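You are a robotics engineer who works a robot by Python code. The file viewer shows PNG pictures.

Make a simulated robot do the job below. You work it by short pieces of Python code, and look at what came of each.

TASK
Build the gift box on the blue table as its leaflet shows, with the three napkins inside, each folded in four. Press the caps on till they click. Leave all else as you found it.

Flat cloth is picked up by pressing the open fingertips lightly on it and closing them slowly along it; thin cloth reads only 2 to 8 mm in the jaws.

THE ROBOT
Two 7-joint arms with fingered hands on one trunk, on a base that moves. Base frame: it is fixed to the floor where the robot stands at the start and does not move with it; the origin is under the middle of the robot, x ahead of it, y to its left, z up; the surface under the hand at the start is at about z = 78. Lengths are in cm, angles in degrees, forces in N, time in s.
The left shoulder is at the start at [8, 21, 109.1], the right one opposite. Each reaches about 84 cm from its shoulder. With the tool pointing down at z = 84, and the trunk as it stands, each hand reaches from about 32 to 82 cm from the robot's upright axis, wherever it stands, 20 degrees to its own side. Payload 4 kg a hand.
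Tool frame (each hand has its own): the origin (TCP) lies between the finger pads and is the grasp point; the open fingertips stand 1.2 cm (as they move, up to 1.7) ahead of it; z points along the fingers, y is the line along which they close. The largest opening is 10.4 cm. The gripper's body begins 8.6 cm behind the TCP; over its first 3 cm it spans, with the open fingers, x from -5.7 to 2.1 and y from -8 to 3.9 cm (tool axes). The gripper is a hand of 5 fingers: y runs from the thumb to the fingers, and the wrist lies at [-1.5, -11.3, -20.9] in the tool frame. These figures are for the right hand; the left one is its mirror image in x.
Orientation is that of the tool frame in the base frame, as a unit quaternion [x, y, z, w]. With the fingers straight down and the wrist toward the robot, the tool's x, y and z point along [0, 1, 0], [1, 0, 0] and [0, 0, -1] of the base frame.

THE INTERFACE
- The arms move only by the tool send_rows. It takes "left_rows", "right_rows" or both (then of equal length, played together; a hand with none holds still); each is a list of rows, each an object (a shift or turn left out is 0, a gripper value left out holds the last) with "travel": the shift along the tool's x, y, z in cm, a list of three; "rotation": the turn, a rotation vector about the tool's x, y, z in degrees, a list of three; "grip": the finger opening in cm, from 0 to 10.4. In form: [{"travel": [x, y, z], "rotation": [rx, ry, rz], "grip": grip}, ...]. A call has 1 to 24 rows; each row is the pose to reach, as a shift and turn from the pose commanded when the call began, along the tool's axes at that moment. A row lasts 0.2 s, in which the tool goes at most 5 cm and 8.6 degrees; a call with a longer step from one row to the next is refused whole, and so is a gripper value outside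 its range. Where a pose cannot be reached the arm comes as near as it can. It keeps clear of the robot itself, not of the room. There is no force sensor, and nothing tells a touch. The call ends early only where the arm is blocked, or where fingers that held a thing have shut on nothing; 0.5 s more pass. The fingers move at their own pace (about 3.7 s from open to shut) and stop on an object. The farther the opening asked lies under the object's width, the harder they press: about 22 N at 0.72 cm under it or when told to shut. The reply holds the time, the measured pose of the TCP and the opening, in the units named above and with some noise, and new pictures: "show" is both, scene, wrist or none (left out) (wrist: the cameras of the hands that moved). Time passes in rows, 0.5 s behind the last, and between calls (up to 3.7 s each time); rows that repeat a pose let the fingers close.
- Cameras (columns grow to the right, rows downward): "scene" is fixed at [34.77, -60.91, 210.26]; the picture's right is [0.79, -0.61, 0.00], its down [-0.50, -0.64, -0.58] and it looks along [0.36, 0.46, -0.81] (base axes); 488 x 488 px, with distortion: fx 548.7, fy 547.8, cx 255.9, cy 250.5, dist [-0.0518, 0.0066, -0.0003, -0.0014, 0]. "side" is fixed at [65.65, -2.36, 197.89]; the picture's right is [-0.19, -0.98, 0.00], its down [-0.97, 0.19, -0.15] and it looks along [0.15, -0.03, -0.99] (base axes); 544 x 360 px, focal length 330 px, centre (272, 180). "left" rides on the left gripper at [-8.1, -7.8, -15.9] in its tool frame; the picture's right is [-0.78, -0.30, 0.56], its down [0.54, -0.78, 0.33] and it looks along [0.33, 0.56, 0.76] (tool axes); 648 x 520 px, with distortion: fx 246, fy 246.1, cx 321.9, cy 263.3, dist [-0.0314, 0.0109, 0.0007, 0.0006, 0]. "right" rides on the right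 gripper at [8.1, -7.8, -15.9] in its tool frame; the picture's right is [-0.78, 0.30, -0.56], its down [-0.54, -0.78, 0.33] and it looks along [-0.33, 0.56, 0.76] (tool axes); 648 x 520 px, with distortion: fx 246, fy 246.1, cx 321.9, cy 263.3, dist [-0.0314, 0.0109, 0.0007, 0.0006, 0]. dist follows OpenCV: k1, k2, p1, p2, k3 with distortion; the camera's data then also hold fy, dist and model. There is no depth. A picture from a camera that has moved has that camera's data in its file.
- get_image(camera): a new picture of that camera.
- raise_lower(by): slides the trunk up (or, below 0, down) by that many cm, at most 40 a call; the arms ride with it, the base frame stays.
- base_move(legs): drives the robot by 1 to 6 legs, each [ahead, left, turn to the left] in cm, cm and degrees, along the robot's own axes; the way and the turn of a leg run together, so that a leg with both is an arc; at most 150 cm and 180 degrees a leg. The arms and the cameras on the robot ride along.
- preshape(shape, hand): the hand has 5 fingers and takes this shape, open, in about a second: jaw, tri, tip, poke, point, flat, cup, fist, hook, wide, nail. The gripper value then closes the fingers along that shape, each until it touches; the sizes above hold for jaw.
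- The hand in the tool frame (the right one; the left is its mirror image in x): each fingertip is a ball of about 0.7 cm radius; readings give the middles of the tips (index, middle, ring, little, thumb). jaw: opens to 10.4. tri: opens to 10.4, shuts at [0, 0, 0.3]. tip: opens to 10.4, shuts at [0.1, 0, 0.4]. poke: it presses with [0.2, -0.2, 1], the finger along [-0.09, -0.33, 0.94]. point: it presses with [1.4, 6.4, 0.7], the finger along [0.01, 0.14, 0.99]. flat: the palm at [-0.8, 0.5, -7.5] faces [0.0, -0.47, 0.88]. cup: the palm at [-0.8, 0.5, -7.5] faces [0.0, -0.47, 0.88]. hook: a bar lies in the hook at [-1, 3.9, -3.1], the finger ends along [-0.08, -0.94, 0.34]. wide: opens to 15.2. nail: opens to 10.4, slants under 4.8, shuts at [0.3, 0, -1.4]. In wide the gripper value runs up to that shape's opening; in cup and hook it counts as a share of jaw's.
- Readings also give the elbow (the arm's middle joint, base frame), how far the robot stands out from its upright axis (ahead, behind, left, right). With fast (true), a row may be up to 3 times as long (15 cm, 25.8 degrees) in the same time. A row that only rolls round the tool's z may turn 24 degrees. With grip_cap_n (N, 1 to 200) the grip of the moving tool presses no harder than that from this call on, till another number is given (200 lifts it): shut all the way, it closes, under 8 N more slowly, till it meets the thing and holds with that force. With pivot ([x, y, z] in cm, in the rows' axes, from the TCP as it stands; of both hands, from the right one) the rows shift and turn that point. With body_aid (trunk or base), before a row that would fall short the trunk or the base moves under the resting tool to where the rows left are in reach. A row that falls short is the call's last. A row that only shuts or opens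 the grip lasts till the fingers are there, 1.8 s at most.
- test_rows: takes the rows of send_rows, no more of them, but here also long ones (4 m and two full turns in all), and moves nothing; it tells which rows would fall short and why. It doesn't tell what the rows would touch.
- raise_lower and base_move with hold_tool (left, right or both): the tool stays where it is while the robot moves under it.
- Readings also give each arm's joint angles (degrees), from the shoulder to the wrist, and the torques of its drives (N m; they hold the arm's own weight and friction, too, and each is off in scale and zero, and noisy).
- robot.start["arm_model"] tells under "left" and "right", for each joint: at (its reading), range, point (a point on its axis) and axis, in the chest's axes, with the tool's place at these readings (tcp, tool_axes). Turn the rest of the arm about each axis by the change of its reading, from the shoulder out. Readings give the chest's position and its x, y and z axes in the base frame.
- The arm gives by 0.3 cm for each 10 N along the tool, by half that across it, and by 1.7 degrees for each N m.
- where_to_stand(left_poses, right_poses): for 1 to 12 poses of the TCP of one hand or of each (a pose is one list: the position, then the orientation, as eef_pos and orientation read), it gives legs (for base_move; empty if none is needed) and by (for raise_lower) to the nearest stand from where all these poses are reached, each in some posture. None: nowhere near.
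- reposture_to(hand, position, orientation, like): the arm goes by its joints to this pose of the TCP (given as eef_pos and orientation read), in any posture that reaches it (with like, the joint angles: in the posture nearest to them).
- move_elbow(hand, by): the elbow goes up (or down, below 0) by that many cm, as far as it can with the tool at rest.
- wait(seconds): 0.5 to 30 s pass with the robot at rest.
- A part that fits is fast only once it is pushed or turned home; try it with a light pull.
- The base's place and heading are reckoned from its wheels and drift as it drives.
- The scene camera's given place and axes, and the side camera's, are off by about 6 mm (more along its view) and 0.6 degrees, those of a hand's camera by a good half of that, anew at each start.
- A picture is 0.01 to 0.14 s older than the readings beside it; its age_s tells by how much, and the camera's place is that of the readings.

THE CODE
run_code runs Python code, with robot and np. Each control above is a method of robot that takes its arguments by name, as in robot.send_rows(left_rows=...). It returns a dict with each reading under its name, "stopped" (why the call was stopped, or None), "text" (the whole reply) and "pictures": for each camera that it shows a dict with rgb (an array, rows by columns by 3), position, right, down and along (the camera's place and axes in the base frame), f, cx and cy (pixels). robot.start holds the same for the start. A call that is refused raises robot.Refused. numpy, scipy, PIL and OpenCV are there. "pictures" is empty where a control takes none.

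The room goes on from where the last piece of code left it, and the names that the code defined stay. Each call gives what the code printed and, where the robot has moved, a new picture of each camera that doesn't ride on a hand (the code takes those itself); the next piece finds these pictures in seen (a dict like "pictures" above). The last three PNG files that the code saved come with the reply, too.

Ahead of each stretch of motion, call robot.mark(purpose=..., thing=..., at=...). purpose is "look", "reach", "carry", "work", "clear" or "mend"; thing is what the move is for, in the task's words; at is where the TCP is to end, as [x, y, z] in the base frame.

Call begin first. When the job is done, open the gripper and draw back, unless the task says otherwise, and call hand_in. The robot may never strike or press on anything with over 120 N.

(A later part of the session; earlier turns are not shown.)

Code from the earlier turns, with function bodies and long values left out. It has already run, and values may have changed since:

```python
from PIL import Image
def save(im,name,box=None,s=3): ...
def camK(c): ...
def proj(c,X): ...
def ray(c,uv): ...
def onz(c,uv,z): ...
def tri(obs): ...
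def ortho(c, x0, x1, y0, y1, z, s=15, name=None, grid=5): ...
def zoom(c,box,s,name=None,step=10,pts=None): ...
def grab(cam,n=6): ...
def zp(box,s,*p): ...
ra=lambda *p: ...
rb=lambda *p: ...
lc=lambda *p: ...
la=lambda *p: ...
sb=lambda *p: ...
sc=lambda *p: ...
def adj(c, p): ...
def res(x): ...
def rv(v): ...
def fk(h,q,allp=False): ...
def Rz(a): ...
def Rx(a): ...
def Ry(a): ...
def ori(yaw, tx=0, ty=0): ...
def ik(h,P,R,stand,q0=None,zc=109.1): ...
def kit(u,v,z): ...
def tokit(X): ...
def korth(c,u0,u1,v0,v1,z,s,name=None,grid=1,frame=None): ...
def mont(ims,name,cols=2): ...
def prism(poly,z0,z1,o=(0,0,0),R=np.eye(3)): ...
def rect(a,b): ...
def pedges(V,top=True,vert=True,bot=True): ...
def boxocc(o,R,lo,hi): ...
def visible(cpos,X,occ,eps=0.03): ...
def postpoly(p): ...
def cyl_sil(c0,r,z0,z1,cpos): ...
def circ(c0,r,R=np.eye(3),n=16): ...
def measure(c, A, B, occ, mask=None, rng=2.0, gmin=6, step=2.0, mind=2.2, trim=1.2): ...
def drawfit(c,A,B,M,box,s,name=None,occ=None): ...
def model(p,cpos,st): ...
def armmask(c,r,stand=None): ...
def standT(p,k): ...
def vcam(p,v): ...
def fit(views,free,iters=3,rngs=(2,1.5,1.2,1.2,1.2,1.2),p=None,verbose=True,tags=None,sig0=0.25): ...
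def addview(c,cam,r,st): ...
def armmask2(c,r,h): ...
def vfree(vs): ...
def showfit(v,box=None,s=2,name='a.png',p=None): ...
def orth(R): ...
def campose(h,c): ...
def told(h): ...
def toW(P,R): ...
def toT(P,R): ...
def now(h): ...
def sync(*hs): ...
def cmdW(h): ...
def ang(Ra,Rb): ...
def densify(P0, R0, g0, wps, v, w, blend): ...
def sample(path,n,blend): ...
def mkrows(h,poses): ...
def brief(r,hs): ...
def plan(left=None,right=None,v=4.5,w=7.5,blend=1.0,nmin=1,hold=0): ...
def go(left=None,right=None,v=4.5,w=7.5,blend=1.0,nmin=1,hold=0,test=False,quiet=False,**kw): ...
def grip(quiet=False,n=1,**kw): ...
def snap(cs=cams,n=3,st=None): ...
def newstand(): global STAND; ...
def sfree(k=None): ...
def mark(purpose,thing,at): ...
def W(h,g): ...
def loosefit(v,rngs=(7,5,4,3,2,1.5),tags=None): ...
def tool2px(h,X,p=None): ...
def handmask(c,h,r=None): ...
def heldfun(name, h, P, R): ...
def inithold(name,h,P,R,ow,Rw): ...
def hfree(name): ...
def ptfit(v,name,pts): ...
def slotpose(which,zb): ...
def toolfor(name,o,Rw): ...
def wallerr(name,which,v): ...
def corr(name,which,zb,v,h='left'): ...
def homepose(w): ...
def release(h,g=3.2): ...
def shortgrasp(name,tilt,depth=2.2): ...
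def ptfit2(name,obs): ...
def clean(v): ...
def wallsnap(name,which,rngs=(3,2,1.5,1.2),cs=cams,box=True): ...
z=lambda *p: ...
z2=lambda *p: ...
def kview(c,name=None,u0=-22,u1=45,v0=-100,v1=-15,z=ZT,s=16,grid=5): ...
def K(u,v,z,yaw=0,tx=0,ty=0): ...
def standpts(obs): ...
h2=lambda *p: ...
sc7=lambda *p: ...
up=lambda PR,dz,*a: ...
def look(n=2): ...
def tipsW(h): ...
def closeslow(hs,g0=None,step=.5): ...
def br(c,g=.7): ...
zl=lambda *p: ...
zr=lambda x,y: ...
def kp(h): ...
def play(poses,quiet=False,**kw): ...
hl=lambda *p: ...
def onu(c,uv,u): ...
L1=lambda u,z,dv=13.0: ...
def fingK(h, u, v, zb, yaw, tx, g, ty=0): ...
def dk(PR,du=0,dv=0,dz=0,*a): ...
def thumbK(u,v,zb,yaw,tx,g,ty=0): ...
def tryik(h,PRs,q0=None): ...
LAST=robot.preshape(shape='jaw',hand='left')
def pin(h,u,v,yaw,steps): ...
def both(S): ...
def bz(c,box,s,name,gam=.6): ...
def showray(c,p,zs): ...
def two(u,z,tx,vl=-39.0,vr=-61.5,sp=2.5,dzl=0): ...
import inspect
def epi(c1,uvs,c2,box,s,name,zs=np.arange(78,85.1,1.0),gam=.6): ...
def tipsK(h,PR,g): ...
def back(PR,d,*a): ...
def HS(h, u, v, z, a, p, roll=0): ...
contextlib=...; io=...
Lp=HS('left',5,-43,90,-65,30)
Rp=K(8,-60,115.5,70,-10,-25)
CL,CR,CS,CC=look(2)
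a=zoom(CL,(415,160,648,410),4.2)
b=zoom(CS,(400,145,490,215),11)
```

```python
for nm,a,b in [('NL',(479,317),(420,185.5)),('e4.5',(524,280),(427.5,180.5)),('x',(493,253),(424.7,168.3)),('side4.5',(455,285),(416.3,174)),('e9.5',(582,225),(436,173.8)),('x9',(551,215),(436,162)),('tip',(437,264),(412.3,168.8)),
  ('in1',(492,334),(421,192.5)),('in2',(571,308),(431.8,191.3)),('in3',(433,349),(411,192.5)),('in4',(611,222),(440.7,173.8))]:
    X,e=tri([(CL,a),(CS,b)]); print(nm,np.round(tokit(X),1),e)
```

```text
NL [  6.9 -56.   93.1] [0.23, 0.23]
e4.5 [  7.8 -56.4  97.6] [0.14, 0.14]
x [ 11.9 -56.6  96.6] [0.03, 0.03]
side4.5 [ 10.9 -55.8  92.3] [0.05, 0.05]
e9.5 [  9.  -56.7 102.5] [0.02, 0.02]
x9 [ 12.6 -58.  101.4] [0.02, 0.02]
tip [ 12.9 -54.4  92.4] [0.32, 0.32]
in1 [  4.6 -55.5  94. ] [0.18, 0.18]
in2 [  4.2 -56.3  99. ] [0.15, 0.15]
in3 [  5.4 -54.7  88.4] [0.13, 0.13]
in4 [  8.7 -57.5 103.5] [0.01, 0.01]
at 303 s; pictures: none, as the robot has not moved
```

```python
PR=HS('left',9.5,-56.5,100,-55,30); print(tipsK('left',PR,4.0))
mark('mend','red napkin, near left corner',PR[0])
go(left=[back(PR,5.5,4.0),PR+(4.0,1.5)],hold=1)
CL,CR,CS,CC=look(2)
a=zoom(CL,(230,150,530,420),3.3); b=zoom(CS,(385,135,490,220),9); mont([a,b],'a.png',2); zoom(CR,(60,170,340,400),3.5,'b.png')
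```

```text
[[ 12.1 -55.4 100.3]
 [ 11.6 -54.8  98.8]
 [ 11.  -53.8  97.6]
 [  9.8 -52.1  97.1]
 [  7.4 -58.3  99.8]]
t=305.0 stopped=None
 left: uvz=[  9.39 -56.53 100.1 ] err=[-0.11 -0.03  0.1 ] open=4.03 q=[34, 66, -72, 118, 19, -78, 125]
at 305 s; pictures: scene, side, a.png, b.png
```

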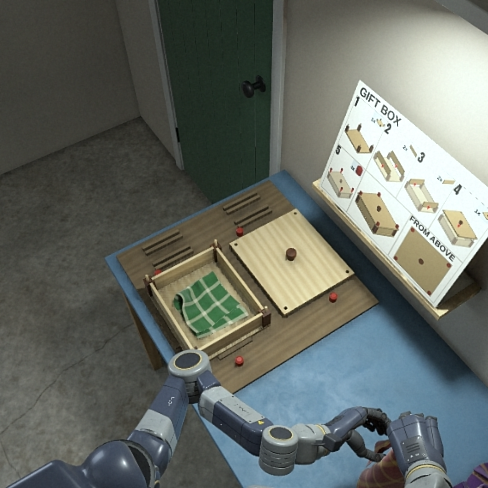

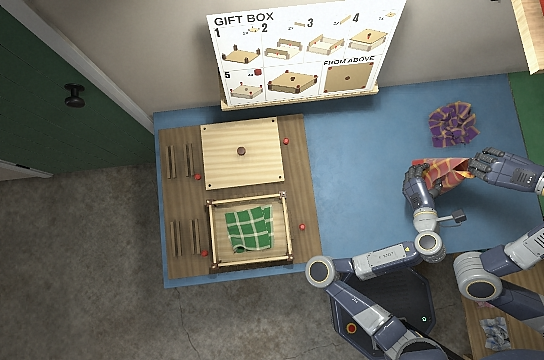

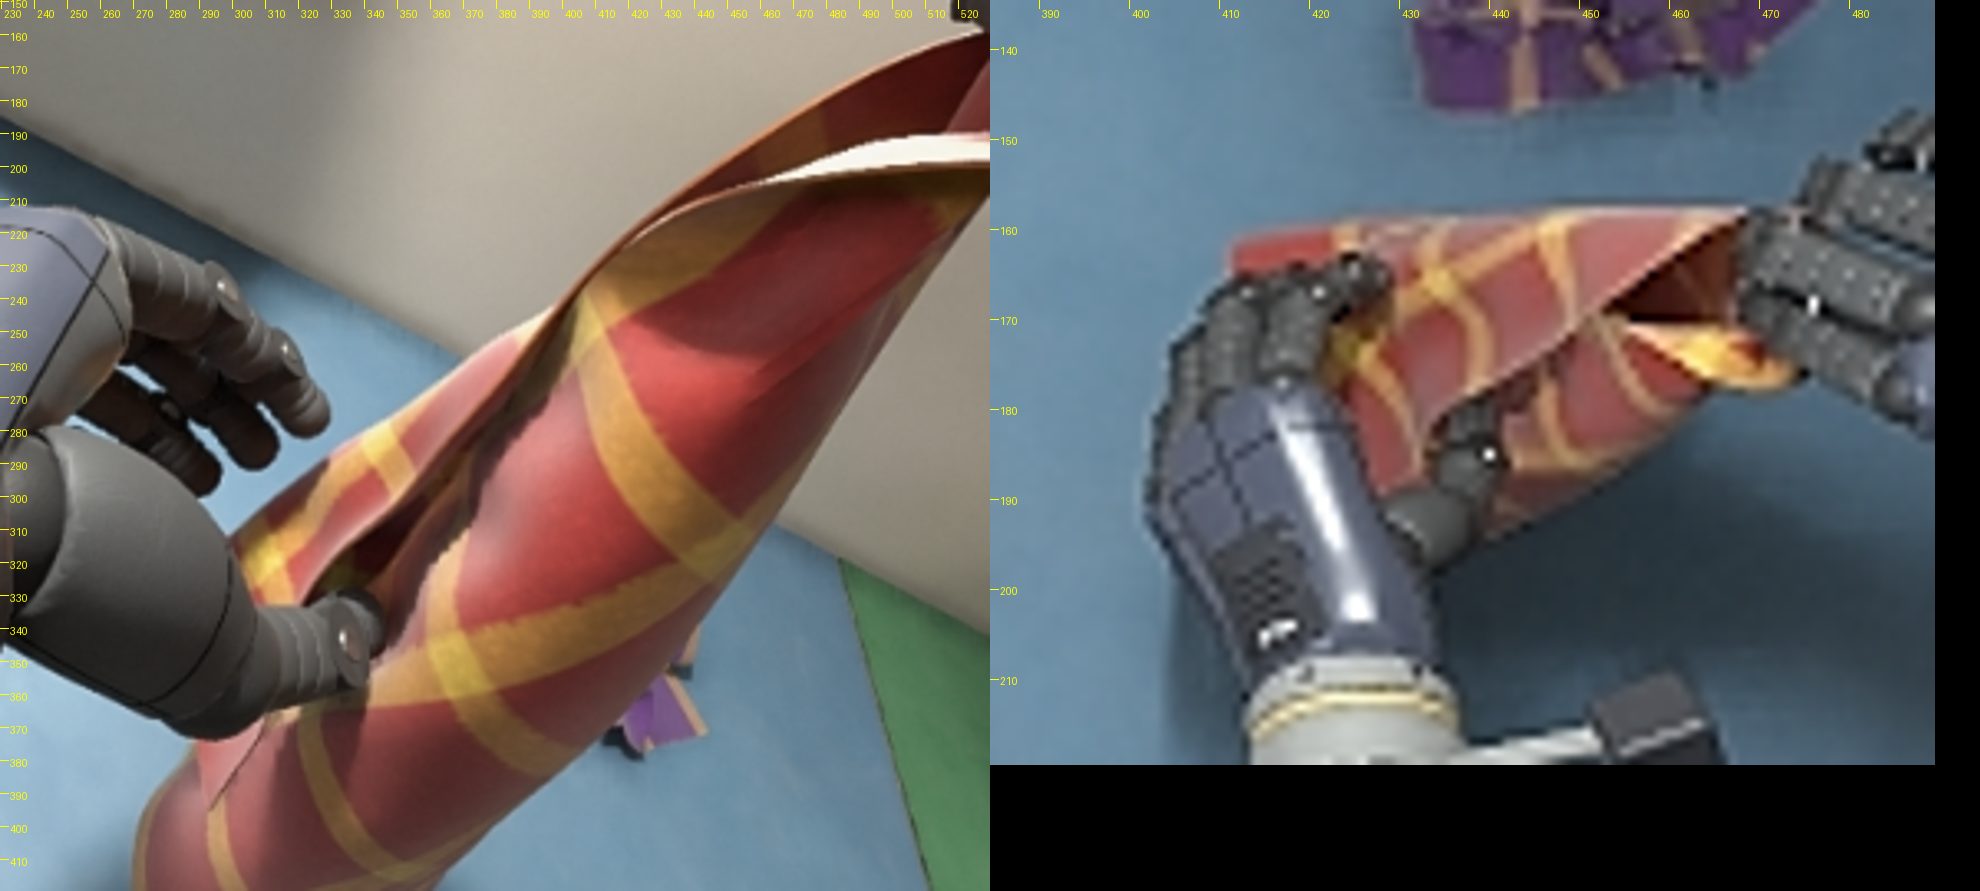

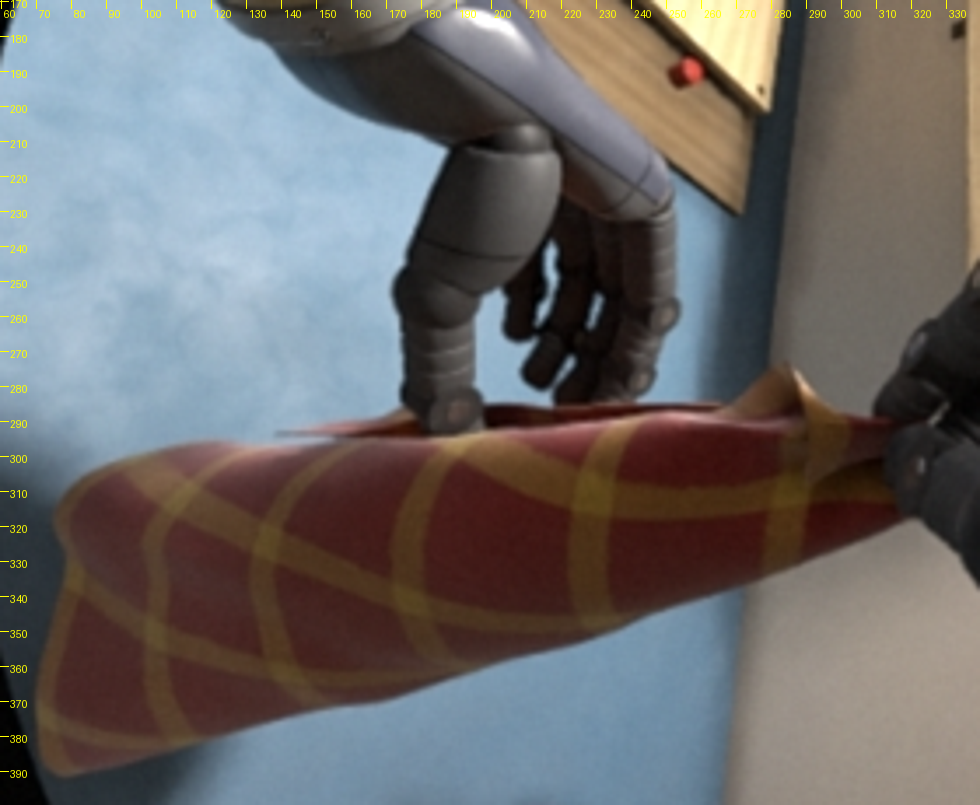

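```python
for nm,obs in [('NL',[(CL,(293,394)),(CR,(138,293))]),('x',[(CL,(307,317)),(CS,(424.5,173.5))]),('x9',[(CL,(344,283)),(CS,(434.5,166))]),('e9.5',[(CL,(351,296)),(CS,(439,177))]),('e4.5',[(CL,(316,333)),(CS,(432,185))])]:
    X,e=tri(obs); print(nm,np.round(tokit(X),1),e)
print(tipsK('left',now('left'),4.0))
bz(CL,(270,270,390,410),7,'a.png',.6)
```

```text
NL [  4.6 -57.6  94. ] [0.03, 0.03]
x [ 10.2 -56.1  96.7] [0.15, 0.15]
x9 [ 11.5 -57.2 101.3] [0.12, 0.12]
e9.5 [  7.9 -56.9 103.8] [0.18, 0.18]
e4.5 [  6.2 -56.1 100.7] [0.27, 0.27]
[[ 12.  -55.4 100.5]
 [ 11.6 -54.8  99. ]
 [ 10.9 -53.8  97.8]
 [  9.8 -52.1  97.2]
 [  7.3 -58.3 100. ]]
at 309 s; pictures: a.png
```

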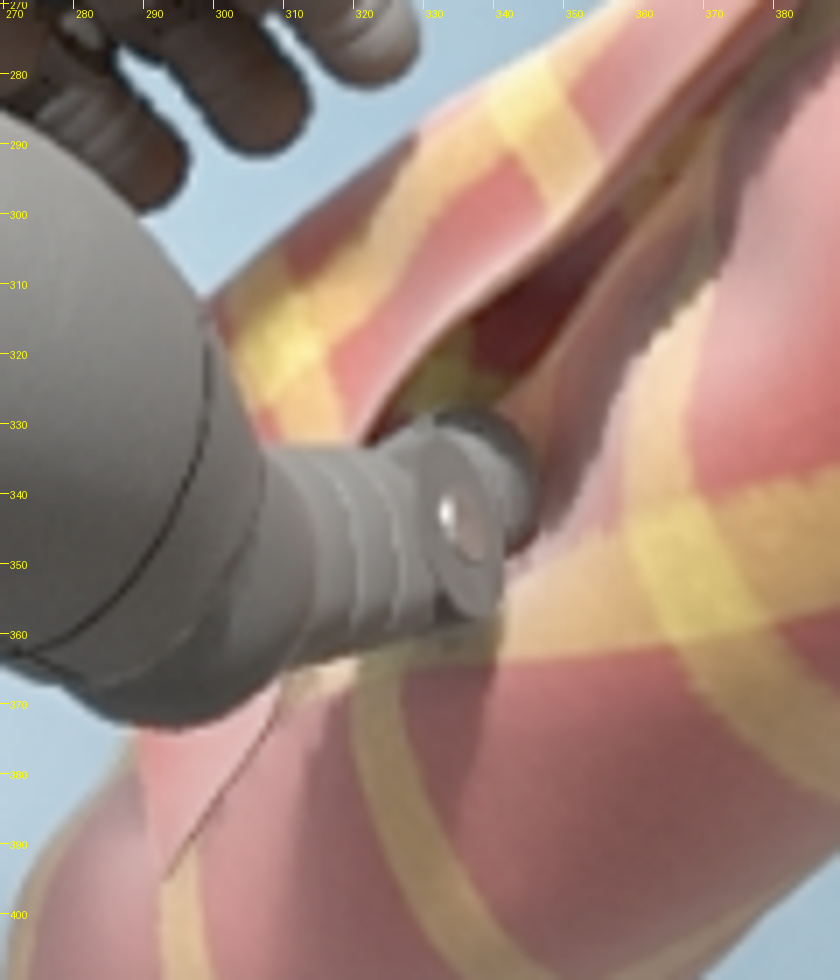

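```python
P2=HS('left',7.5,-57.2,95.6,-48,30); print(tipsK('left',P2,2.6))
go(left=[P2+(2.6,1.0)],hold=1)
CL,CR,CS,CC=look(2)
a=zoom(CL,(240,230,420,410),5); b=zoom(CS,(385,145,470,225),11); mont([a,b],'a.png',2); bz(CR,(60,220,260,360),5,'b.png')
```

```text
[[  9.4 -56.3  95.9]
 [  8.9 -55.7  94.4]
 [  8.1 -54.8  93.2]
 [  6.8 -53.3  92.7]
 [  6.1 -58.8  95.4]]
t=311.6 stopped=None
 left: uvz=[  7.49 -57.21  95.71] err=[-0.01 -0.01  0.11] open=2.11 q=[30, 60, -81, 120, 4, -86, 135]
at 312 s; pictures: scene, side, a.png, b.png
```

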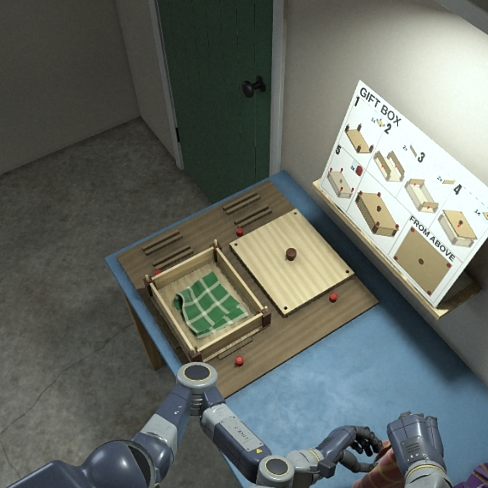

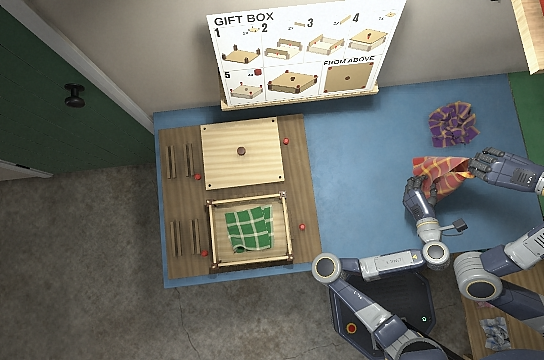

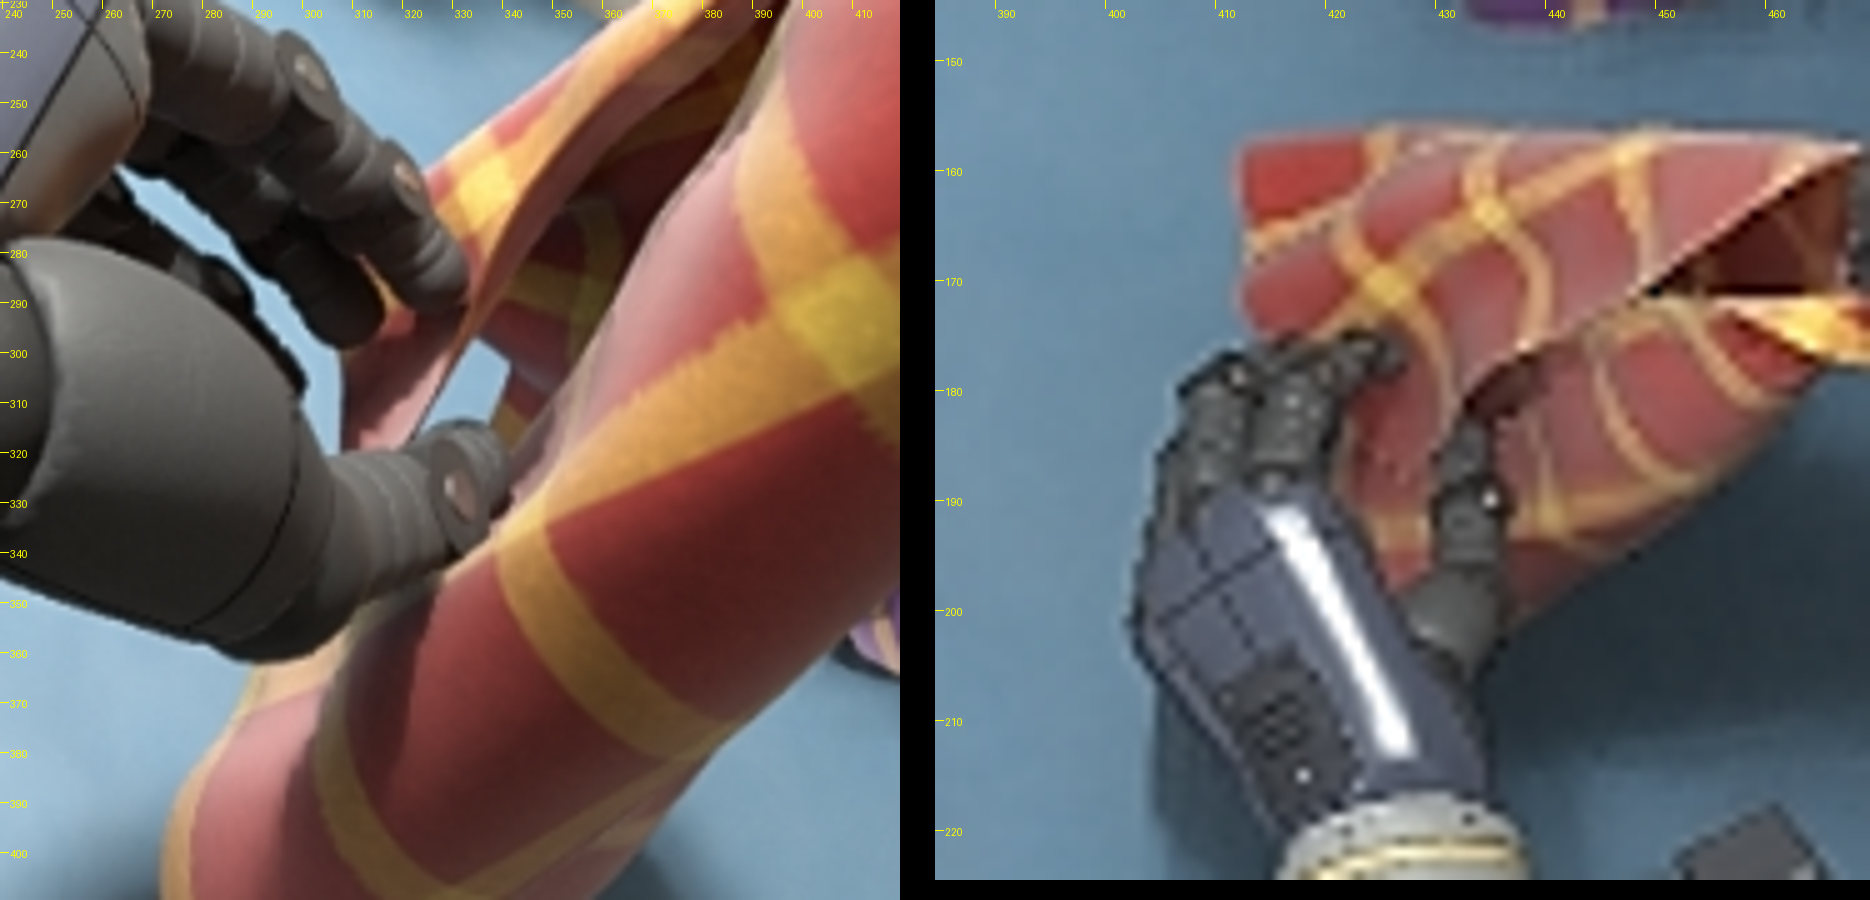

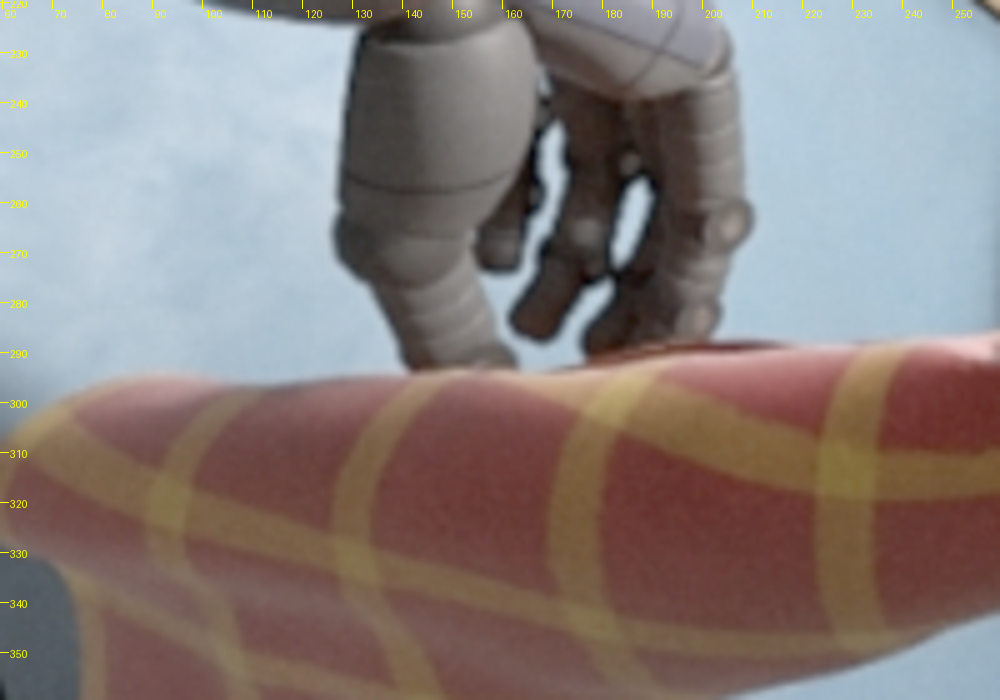

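```python
P3=HS('left',7.7,-57.5,95.4,-48,30)
r=play({'left':[toT(*P3)+(g,) for g in (1.5,.8,0,0)]})
go(left=[HS('left',6.5,-52,96.5,-50,32)+(0,2.0)],hold=1)
CL,CR,CS,CC=look(2)
a=zoom(CL,(240,130,520,410),3.2); b=zoom(CS,(375,140,485,230),9); mont([a,b],'a.png',2); bz(CR,(60,150,340,400),3.5,'b.png')
```

```text
t=313.2 stopped=None
 left: uvz=[  7.72 -57.5   95.46] err=[0.02 0.   0.06] open=0.93 q=[30, 60, -81, 119, 3, -86, 135]
t=314.5 stopped=None
 left: uvz=[  6.52 -52.06  96.58] err=[ 0.02 -0.06  0.08] open=0.63 q=[44, 61, -80, 126, 12, -81, 128]
at 315 s; pictures: scene, side, a.png, b.png
```

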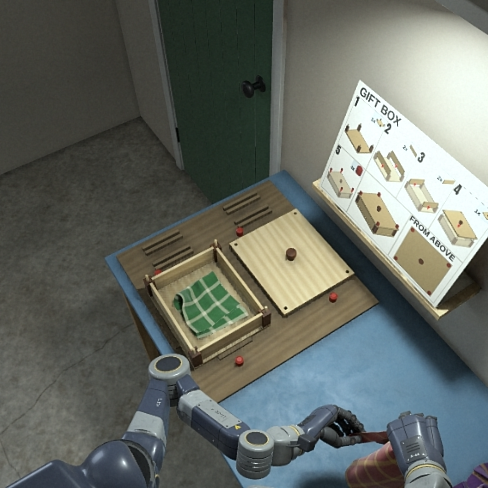

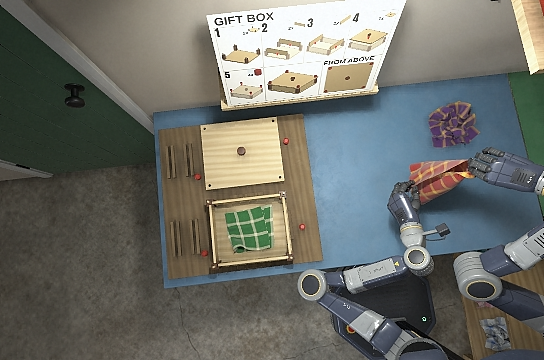

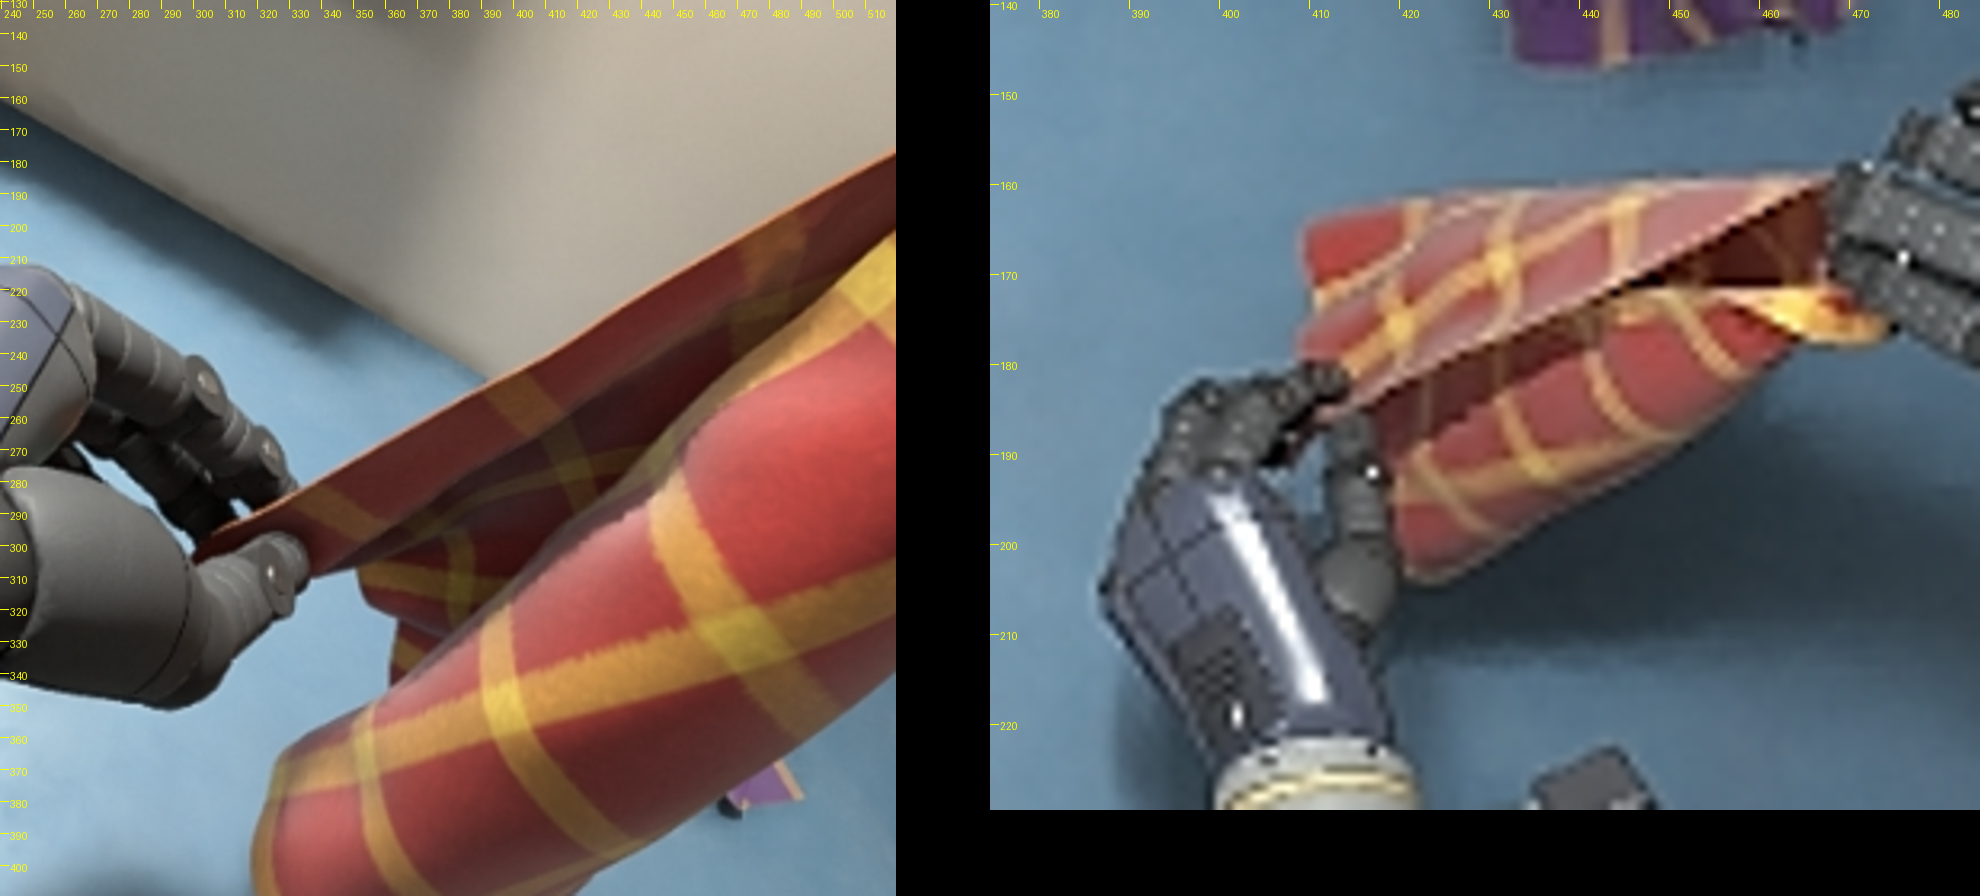

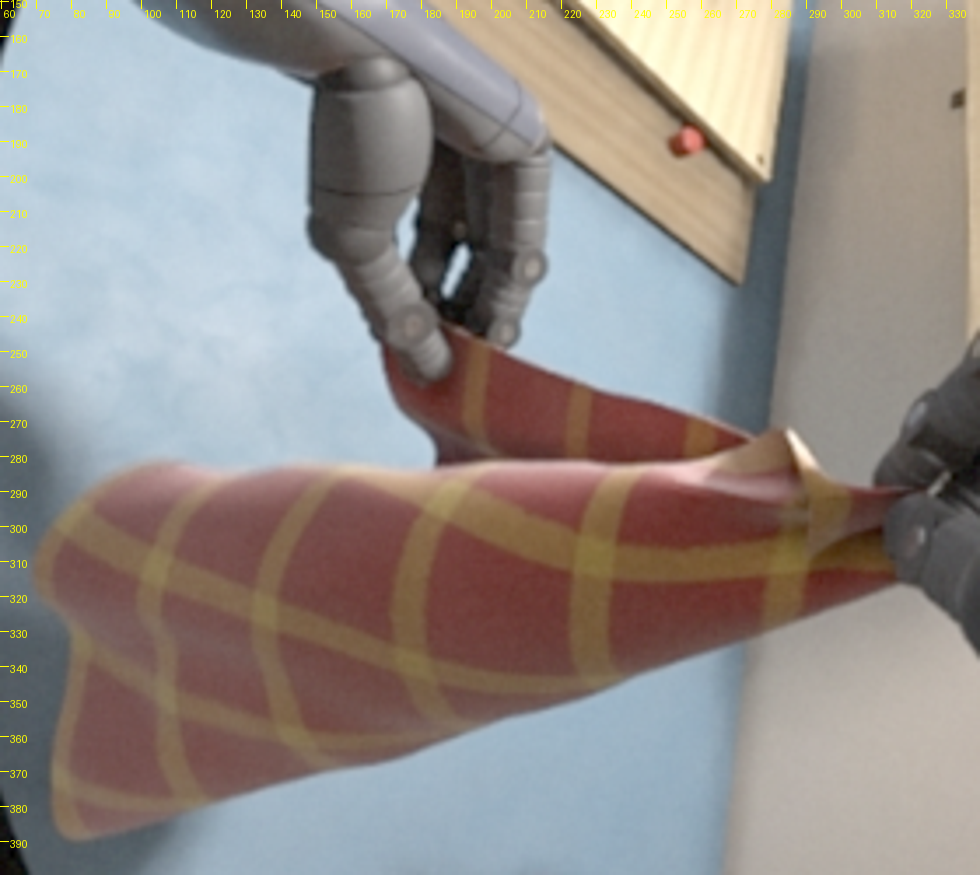

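```python
AZ=-38.; dS=np.array([np.cos(np.radians(AZ)),np.sin(np.radians(AZ))]); eS=np.array([-dS[1],dS[0]]); OS=np.array([5.5,-46.5])
def sheet(s,z,txl,ro,half=11.6,sp=2.5,dl=0,dr=0):
    a=OS+dS*(s+dl)+eS*half; b=OS+dS*(s+dr)-eS*half
    return K(a[0],a[1],z,AZ,txl,0)+(0,sp),K(b[0],b[1],z,*ro)+(0,sp)
def tst(**kw):
    s=io.StringIO()
    with contextlib.redirect_stdout(s): r=go(test=True,**kw)
    print([l[:300] for l in s.getvalue().split('\n') if 'rows;' in l])
L1,R1=sheet(-2,109.5,-25,(68,-5,-22))
Lm=(L1[0]*.55+cmdW('left')[0]*.45,HS('left',0,0,0,-60,45,0)[1],0,2.5)
print(tokit(L1[0]),tokit(R1[0]))
tst(left=[L1],right=[R1],w=6)
for f in np.linspace(0,1,6):
    print(round(np.linalg.norm((1-f)*(cmdW('left')[0]-cmdW('right')[0])+f*(L1[0]-R1[0])),1),end=' ')
```

```text
[ 11.07 -36.13 109.5 ] [ -3.22 -54.41 109.5 ]
['15 rows; every row is in reach']
20.7 18.3 17.3 17.9 20.0 23.2
at 318 s; pictures: scene, side
```

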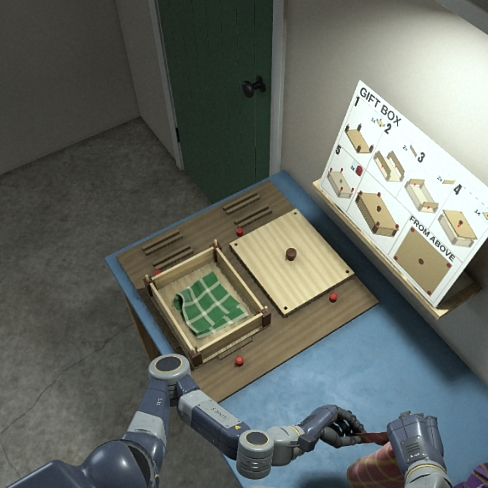

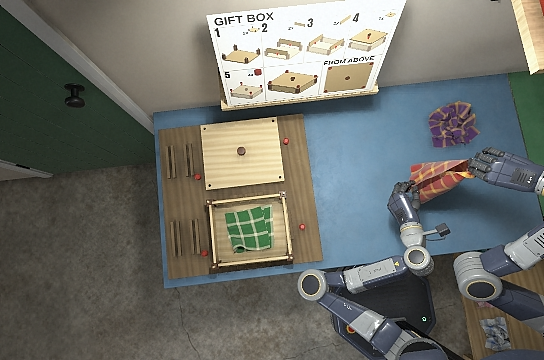

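```python
from scipy.spatial.transform import Rotation as Rot_
def mid(A,B,P,f=.5): 
    rv=Rot_.from_matrix(A[1].T@B[1]).as_rotvec(); return P,A[1]@Rot_.from_rotvec(rv*f).as_matrix()
mark('work','red napkin, spread for the first fold',L1[0])
go(left=[mid(cmdW('left'),L1,kit(9.5,-40.5,104.5))+(0,2.5),L1],right=[mid(cmdW('right'),R1,kit(2.5,-58,113.5))+(0,2.5),R1],w=6,hold=3)
CL,CR,CS,CC=look(2)
mont([Image.fromarray(CL['rgb']),Image.fromarray(CR['rgb'])],'a.png',2)
mont([zoom(CS,(330,130,500,270),5),zoom(CC,(270,330,440,488),5)],'b.png',2)
```

```text
!! .53, 11.52, -4.16, -1.54, 0.84, 0.83, 0.19]
right_elbow: [44.1, -49.2, 112.1]
right hand out of reach, approached as far as the arm can: row 3 (row 3: the arm would meet the robot's body; short by 0.7 cm and 0.0 degrees)
left joints allow a turn about the tool's z of: [130.0, -90.0]
right joints allow a turn about the tool's z of: [160.0, 0.0]
trunk travel left (down, up): [-46.1, 37.9]
robot x, y, heading: [19.21, -50.87, -5.0]
stands out: [56.0, 27.0, 53.0, 30.0]
chest position: [19.57, -50.73, 108.64]
chest axes: [[0.9961, -0.0885, -0.0024], [0.0885, 0.9961, -0.0014], [0.0026, 0.0012, 1.0]]
t=319.4 stopped=None
 left: uvz=[  7.73 -47.38  99.8 ] err=[ -3.33 -11.26  -9.7 ] open=0.44 q=[58, 71, -76, 124, 32, -65, 106]
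 right: uvz=[  6.14 -59.42 114.9 ] err=[ 9.35 -5.01  5.4 ] open=0.41 q=[-54, 99, 46, 87, -41, -115, -85]
at 320 s; pictures: scene, side, a.png, b.png
```

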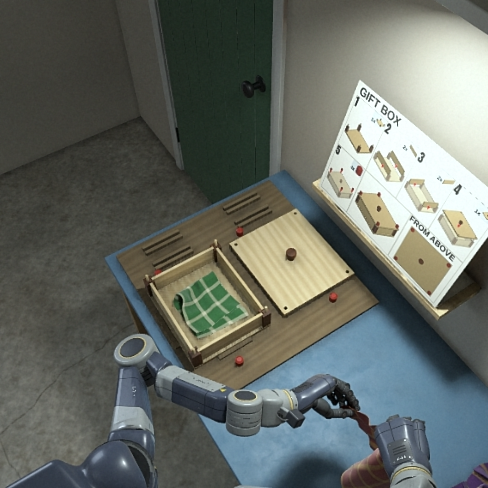

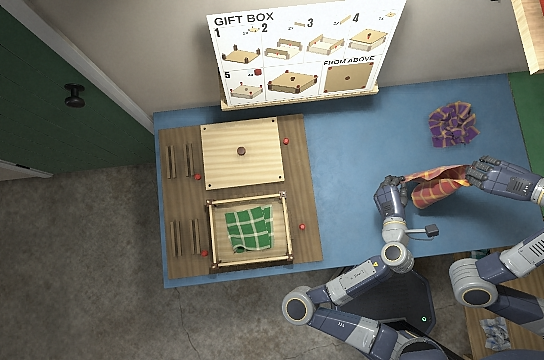

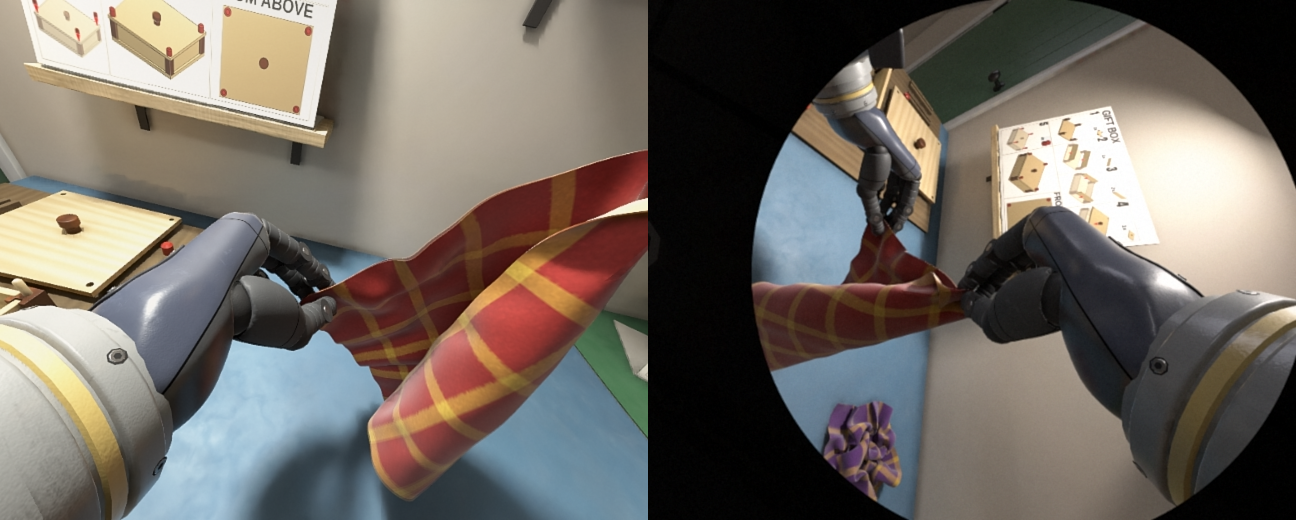

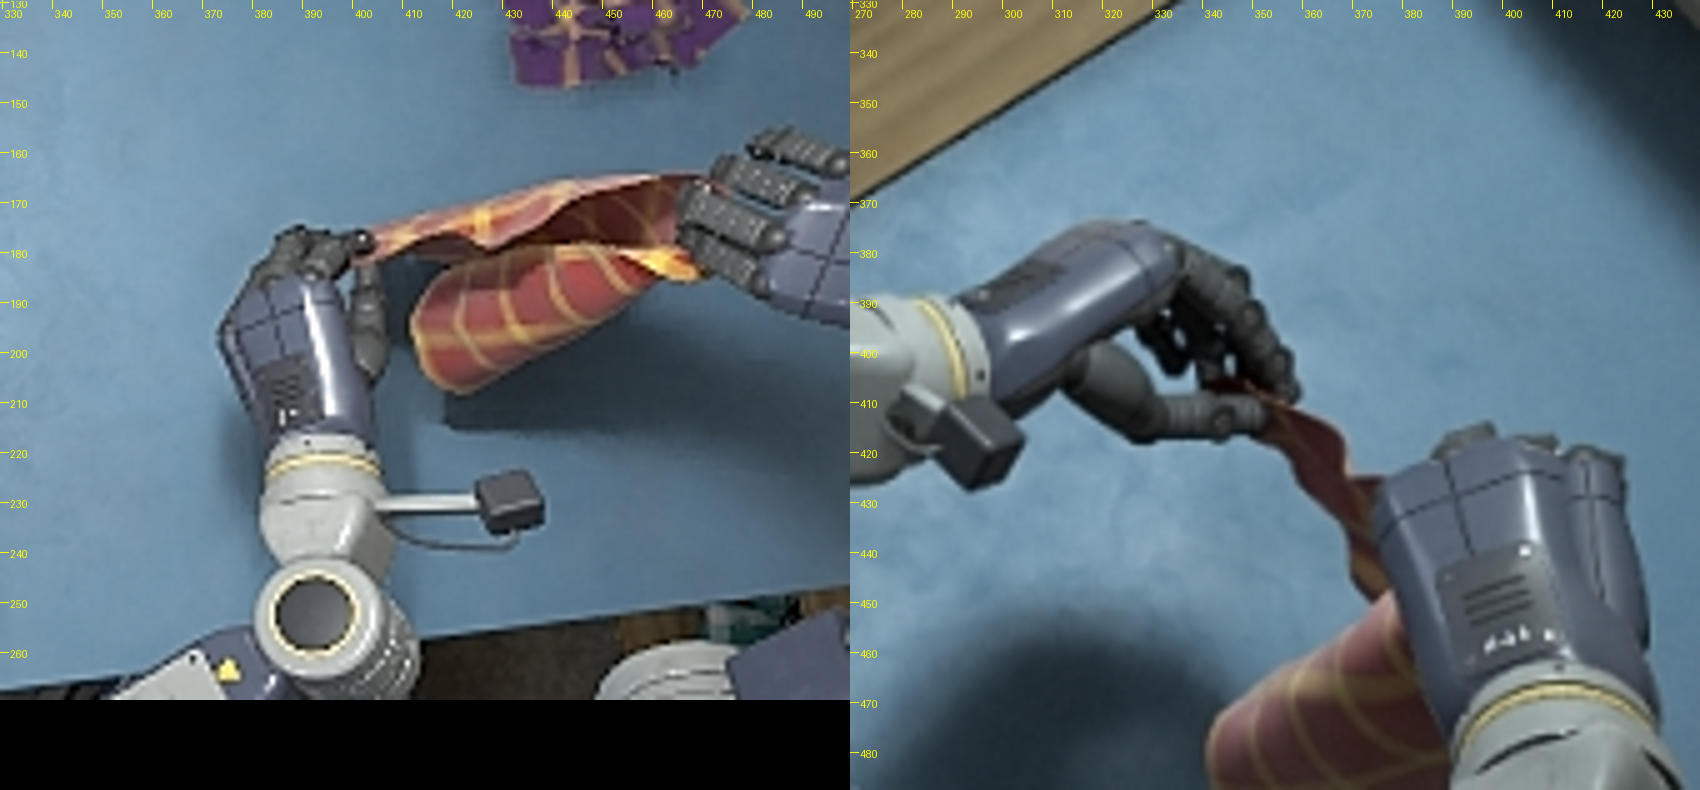

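```python
print(LAST['text'][:900])
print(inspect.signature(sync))
sync()
print(kp('left'),kp('right'))
for O,ro in [((11,-48),(70,-5,-25)),((11,-48),(80,0,-35)),((11,-48),(60,-10,-25)),((11,-51),(70,-5,-30))]:
    OS=np.array(O); L1,R1=sheet(-2,109.5,-25,ro); print(O,ro,tokit(L1[0]),tokit(R1[0]),end=' ')
    tst(left=[L1],right=[R1],w=6)
```

```text
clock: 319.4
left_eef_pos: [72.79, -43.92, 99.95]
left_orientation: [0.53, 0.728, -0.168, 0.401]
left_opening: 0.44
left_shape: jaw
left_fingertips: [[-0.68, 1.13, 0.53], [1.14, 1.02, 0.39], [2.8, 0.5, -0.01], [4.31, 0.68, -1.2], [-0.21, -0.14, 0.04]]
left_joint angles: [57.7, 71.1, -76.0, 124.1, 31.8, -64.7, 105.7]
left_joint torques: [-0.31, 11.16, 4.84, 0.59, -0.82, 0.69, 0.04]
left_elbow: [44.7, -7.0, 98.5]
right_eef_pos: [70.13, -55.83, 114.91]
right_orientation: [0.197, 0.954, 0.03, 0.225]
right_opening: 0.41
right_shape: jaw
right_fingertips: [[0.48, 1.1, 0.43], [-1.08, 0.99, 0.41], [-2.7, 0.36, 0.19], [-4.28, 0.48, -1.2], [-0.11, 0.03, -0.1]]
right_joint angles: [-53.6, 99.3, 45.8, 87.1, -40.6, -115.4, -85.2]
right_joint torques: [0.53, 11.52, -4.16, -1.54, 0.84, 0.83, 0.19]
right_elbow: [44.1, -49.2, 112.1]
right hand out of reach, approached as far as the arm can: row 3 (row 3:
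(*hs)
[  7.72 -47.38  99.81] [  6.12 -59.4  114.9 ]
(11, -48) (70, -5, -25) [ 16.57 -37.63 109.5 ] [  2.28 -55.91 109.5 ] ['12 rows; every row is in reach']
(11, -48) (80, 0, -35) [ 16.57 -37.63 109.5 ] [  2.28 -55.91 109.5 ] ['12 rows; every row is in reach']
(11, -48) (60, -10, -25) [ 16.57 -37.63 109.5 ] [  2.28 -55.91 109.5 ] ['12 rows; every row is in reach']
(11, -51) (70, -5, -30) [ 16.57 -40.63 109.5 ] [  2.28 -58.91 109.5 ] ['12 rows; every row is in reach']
at 323 s; pictures: scene, side
```

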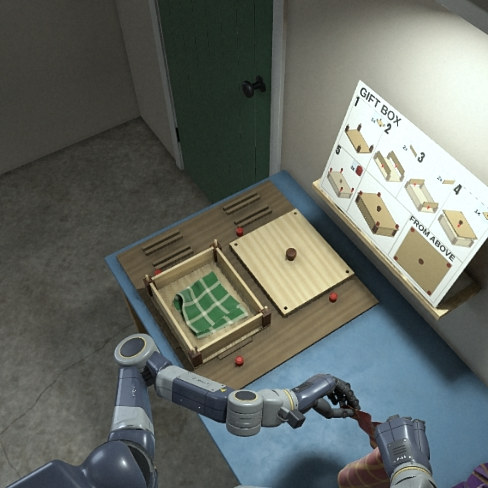

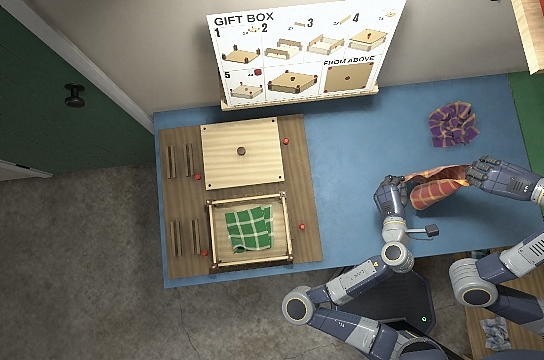

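```python
OS=np.array([11,-48.]); L1,R1=sheet(-2,111.5,-25,(80,0,-35))
s=io.StringIO()
with contextlib.redirect_stdout(s): go(left=[L1],right=[R1],w=6,test=True)
tx_=s.getvalue(); print(tx_[:700])
import re,json
for h,PR in (('left',L1),('right',R1)):
    T=np.array(json.loads(re.search(h+r' fingertips at the last pose.*?: (\[\[.*?\]\])',tx_).group(1)))
    print(h,[np.round(PR[1].T@(toW(t)-PR[0]),2) for t in T[[0,4]]] if 'toW' in globals() else None)
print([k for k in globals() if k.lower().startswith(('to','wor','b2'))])
```

```text
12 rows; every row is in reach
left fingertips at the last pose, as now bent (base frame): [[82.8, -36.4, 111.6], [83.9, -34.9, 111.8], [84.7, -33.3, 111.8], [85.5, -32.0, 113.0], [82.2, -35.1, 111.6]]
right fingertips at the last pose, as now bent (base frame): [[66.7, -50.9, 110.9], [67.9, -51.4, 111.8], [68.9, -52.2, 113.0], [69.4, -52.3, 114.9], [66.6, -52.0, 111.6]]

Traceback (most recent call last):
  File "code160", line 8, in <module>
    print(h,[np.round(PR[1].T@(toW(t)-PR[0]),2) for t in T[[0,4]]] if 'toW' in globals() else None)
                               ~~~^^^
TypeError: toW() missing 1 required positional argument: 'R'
at 323 s; pictures: scene, side
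```

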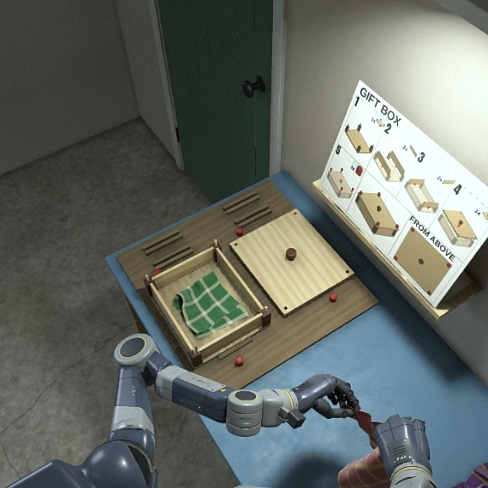

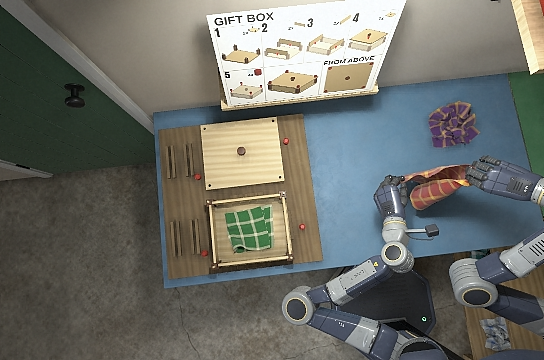

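```python
ok=True
for h,PR in (('left',L1),('right',R1)):
    T=np.array(json.loads(re.search(h+r' fingertips at the last pose.*?: (\[\[.*?\]\])',tx_).group(1)))
    loc=PR[1].T@(toW(T[4],np.eye(3))[0]-PR[0]); print(h,np.round(loc,2),LAST[h+'_fingertips'][4])
    ok&=np.linalg.norm(loc-LAST[h+'_fingertips'][4])<.5
if ok:
    mark('work','red napkin, spread for the first fold',L1[0])
    go(left=[L1],right=[R1],w=6,hold=3)
    CL,CR,CS,CC=look(2)
    mont([Image.fromarray(CL['rgb']),Image.fromarray(CR['rgb'])],'a.png',2)
    mont([zoom(CS,(330,110,500,250),5),zoom(CC,(290,310,460,488),5)],'b.png',2)
```

```text
left [-0.24 -0.04 -0.13] [-0.21, -0.14, 0.04]
right [-0.05 -0.03 -0.09] [-0.11, 0.03, -0.1]
t=326.0 stopped=None
 left: uvz=[ 16.58 -37.65 111.36] err=[ 0.01 -0.03 -0.14] open=0.44 q=[54, 96, -61, 76, 104, -60, -14]
 right: uvz=[  2.27 -55.93 111.51] err=[-0.01 -0.02  0.01] open=0.41 q=[-71, 96, 47, 97, -54, -107, -99]
at 326 s; pictures: scene, side, a.png, b.png
```

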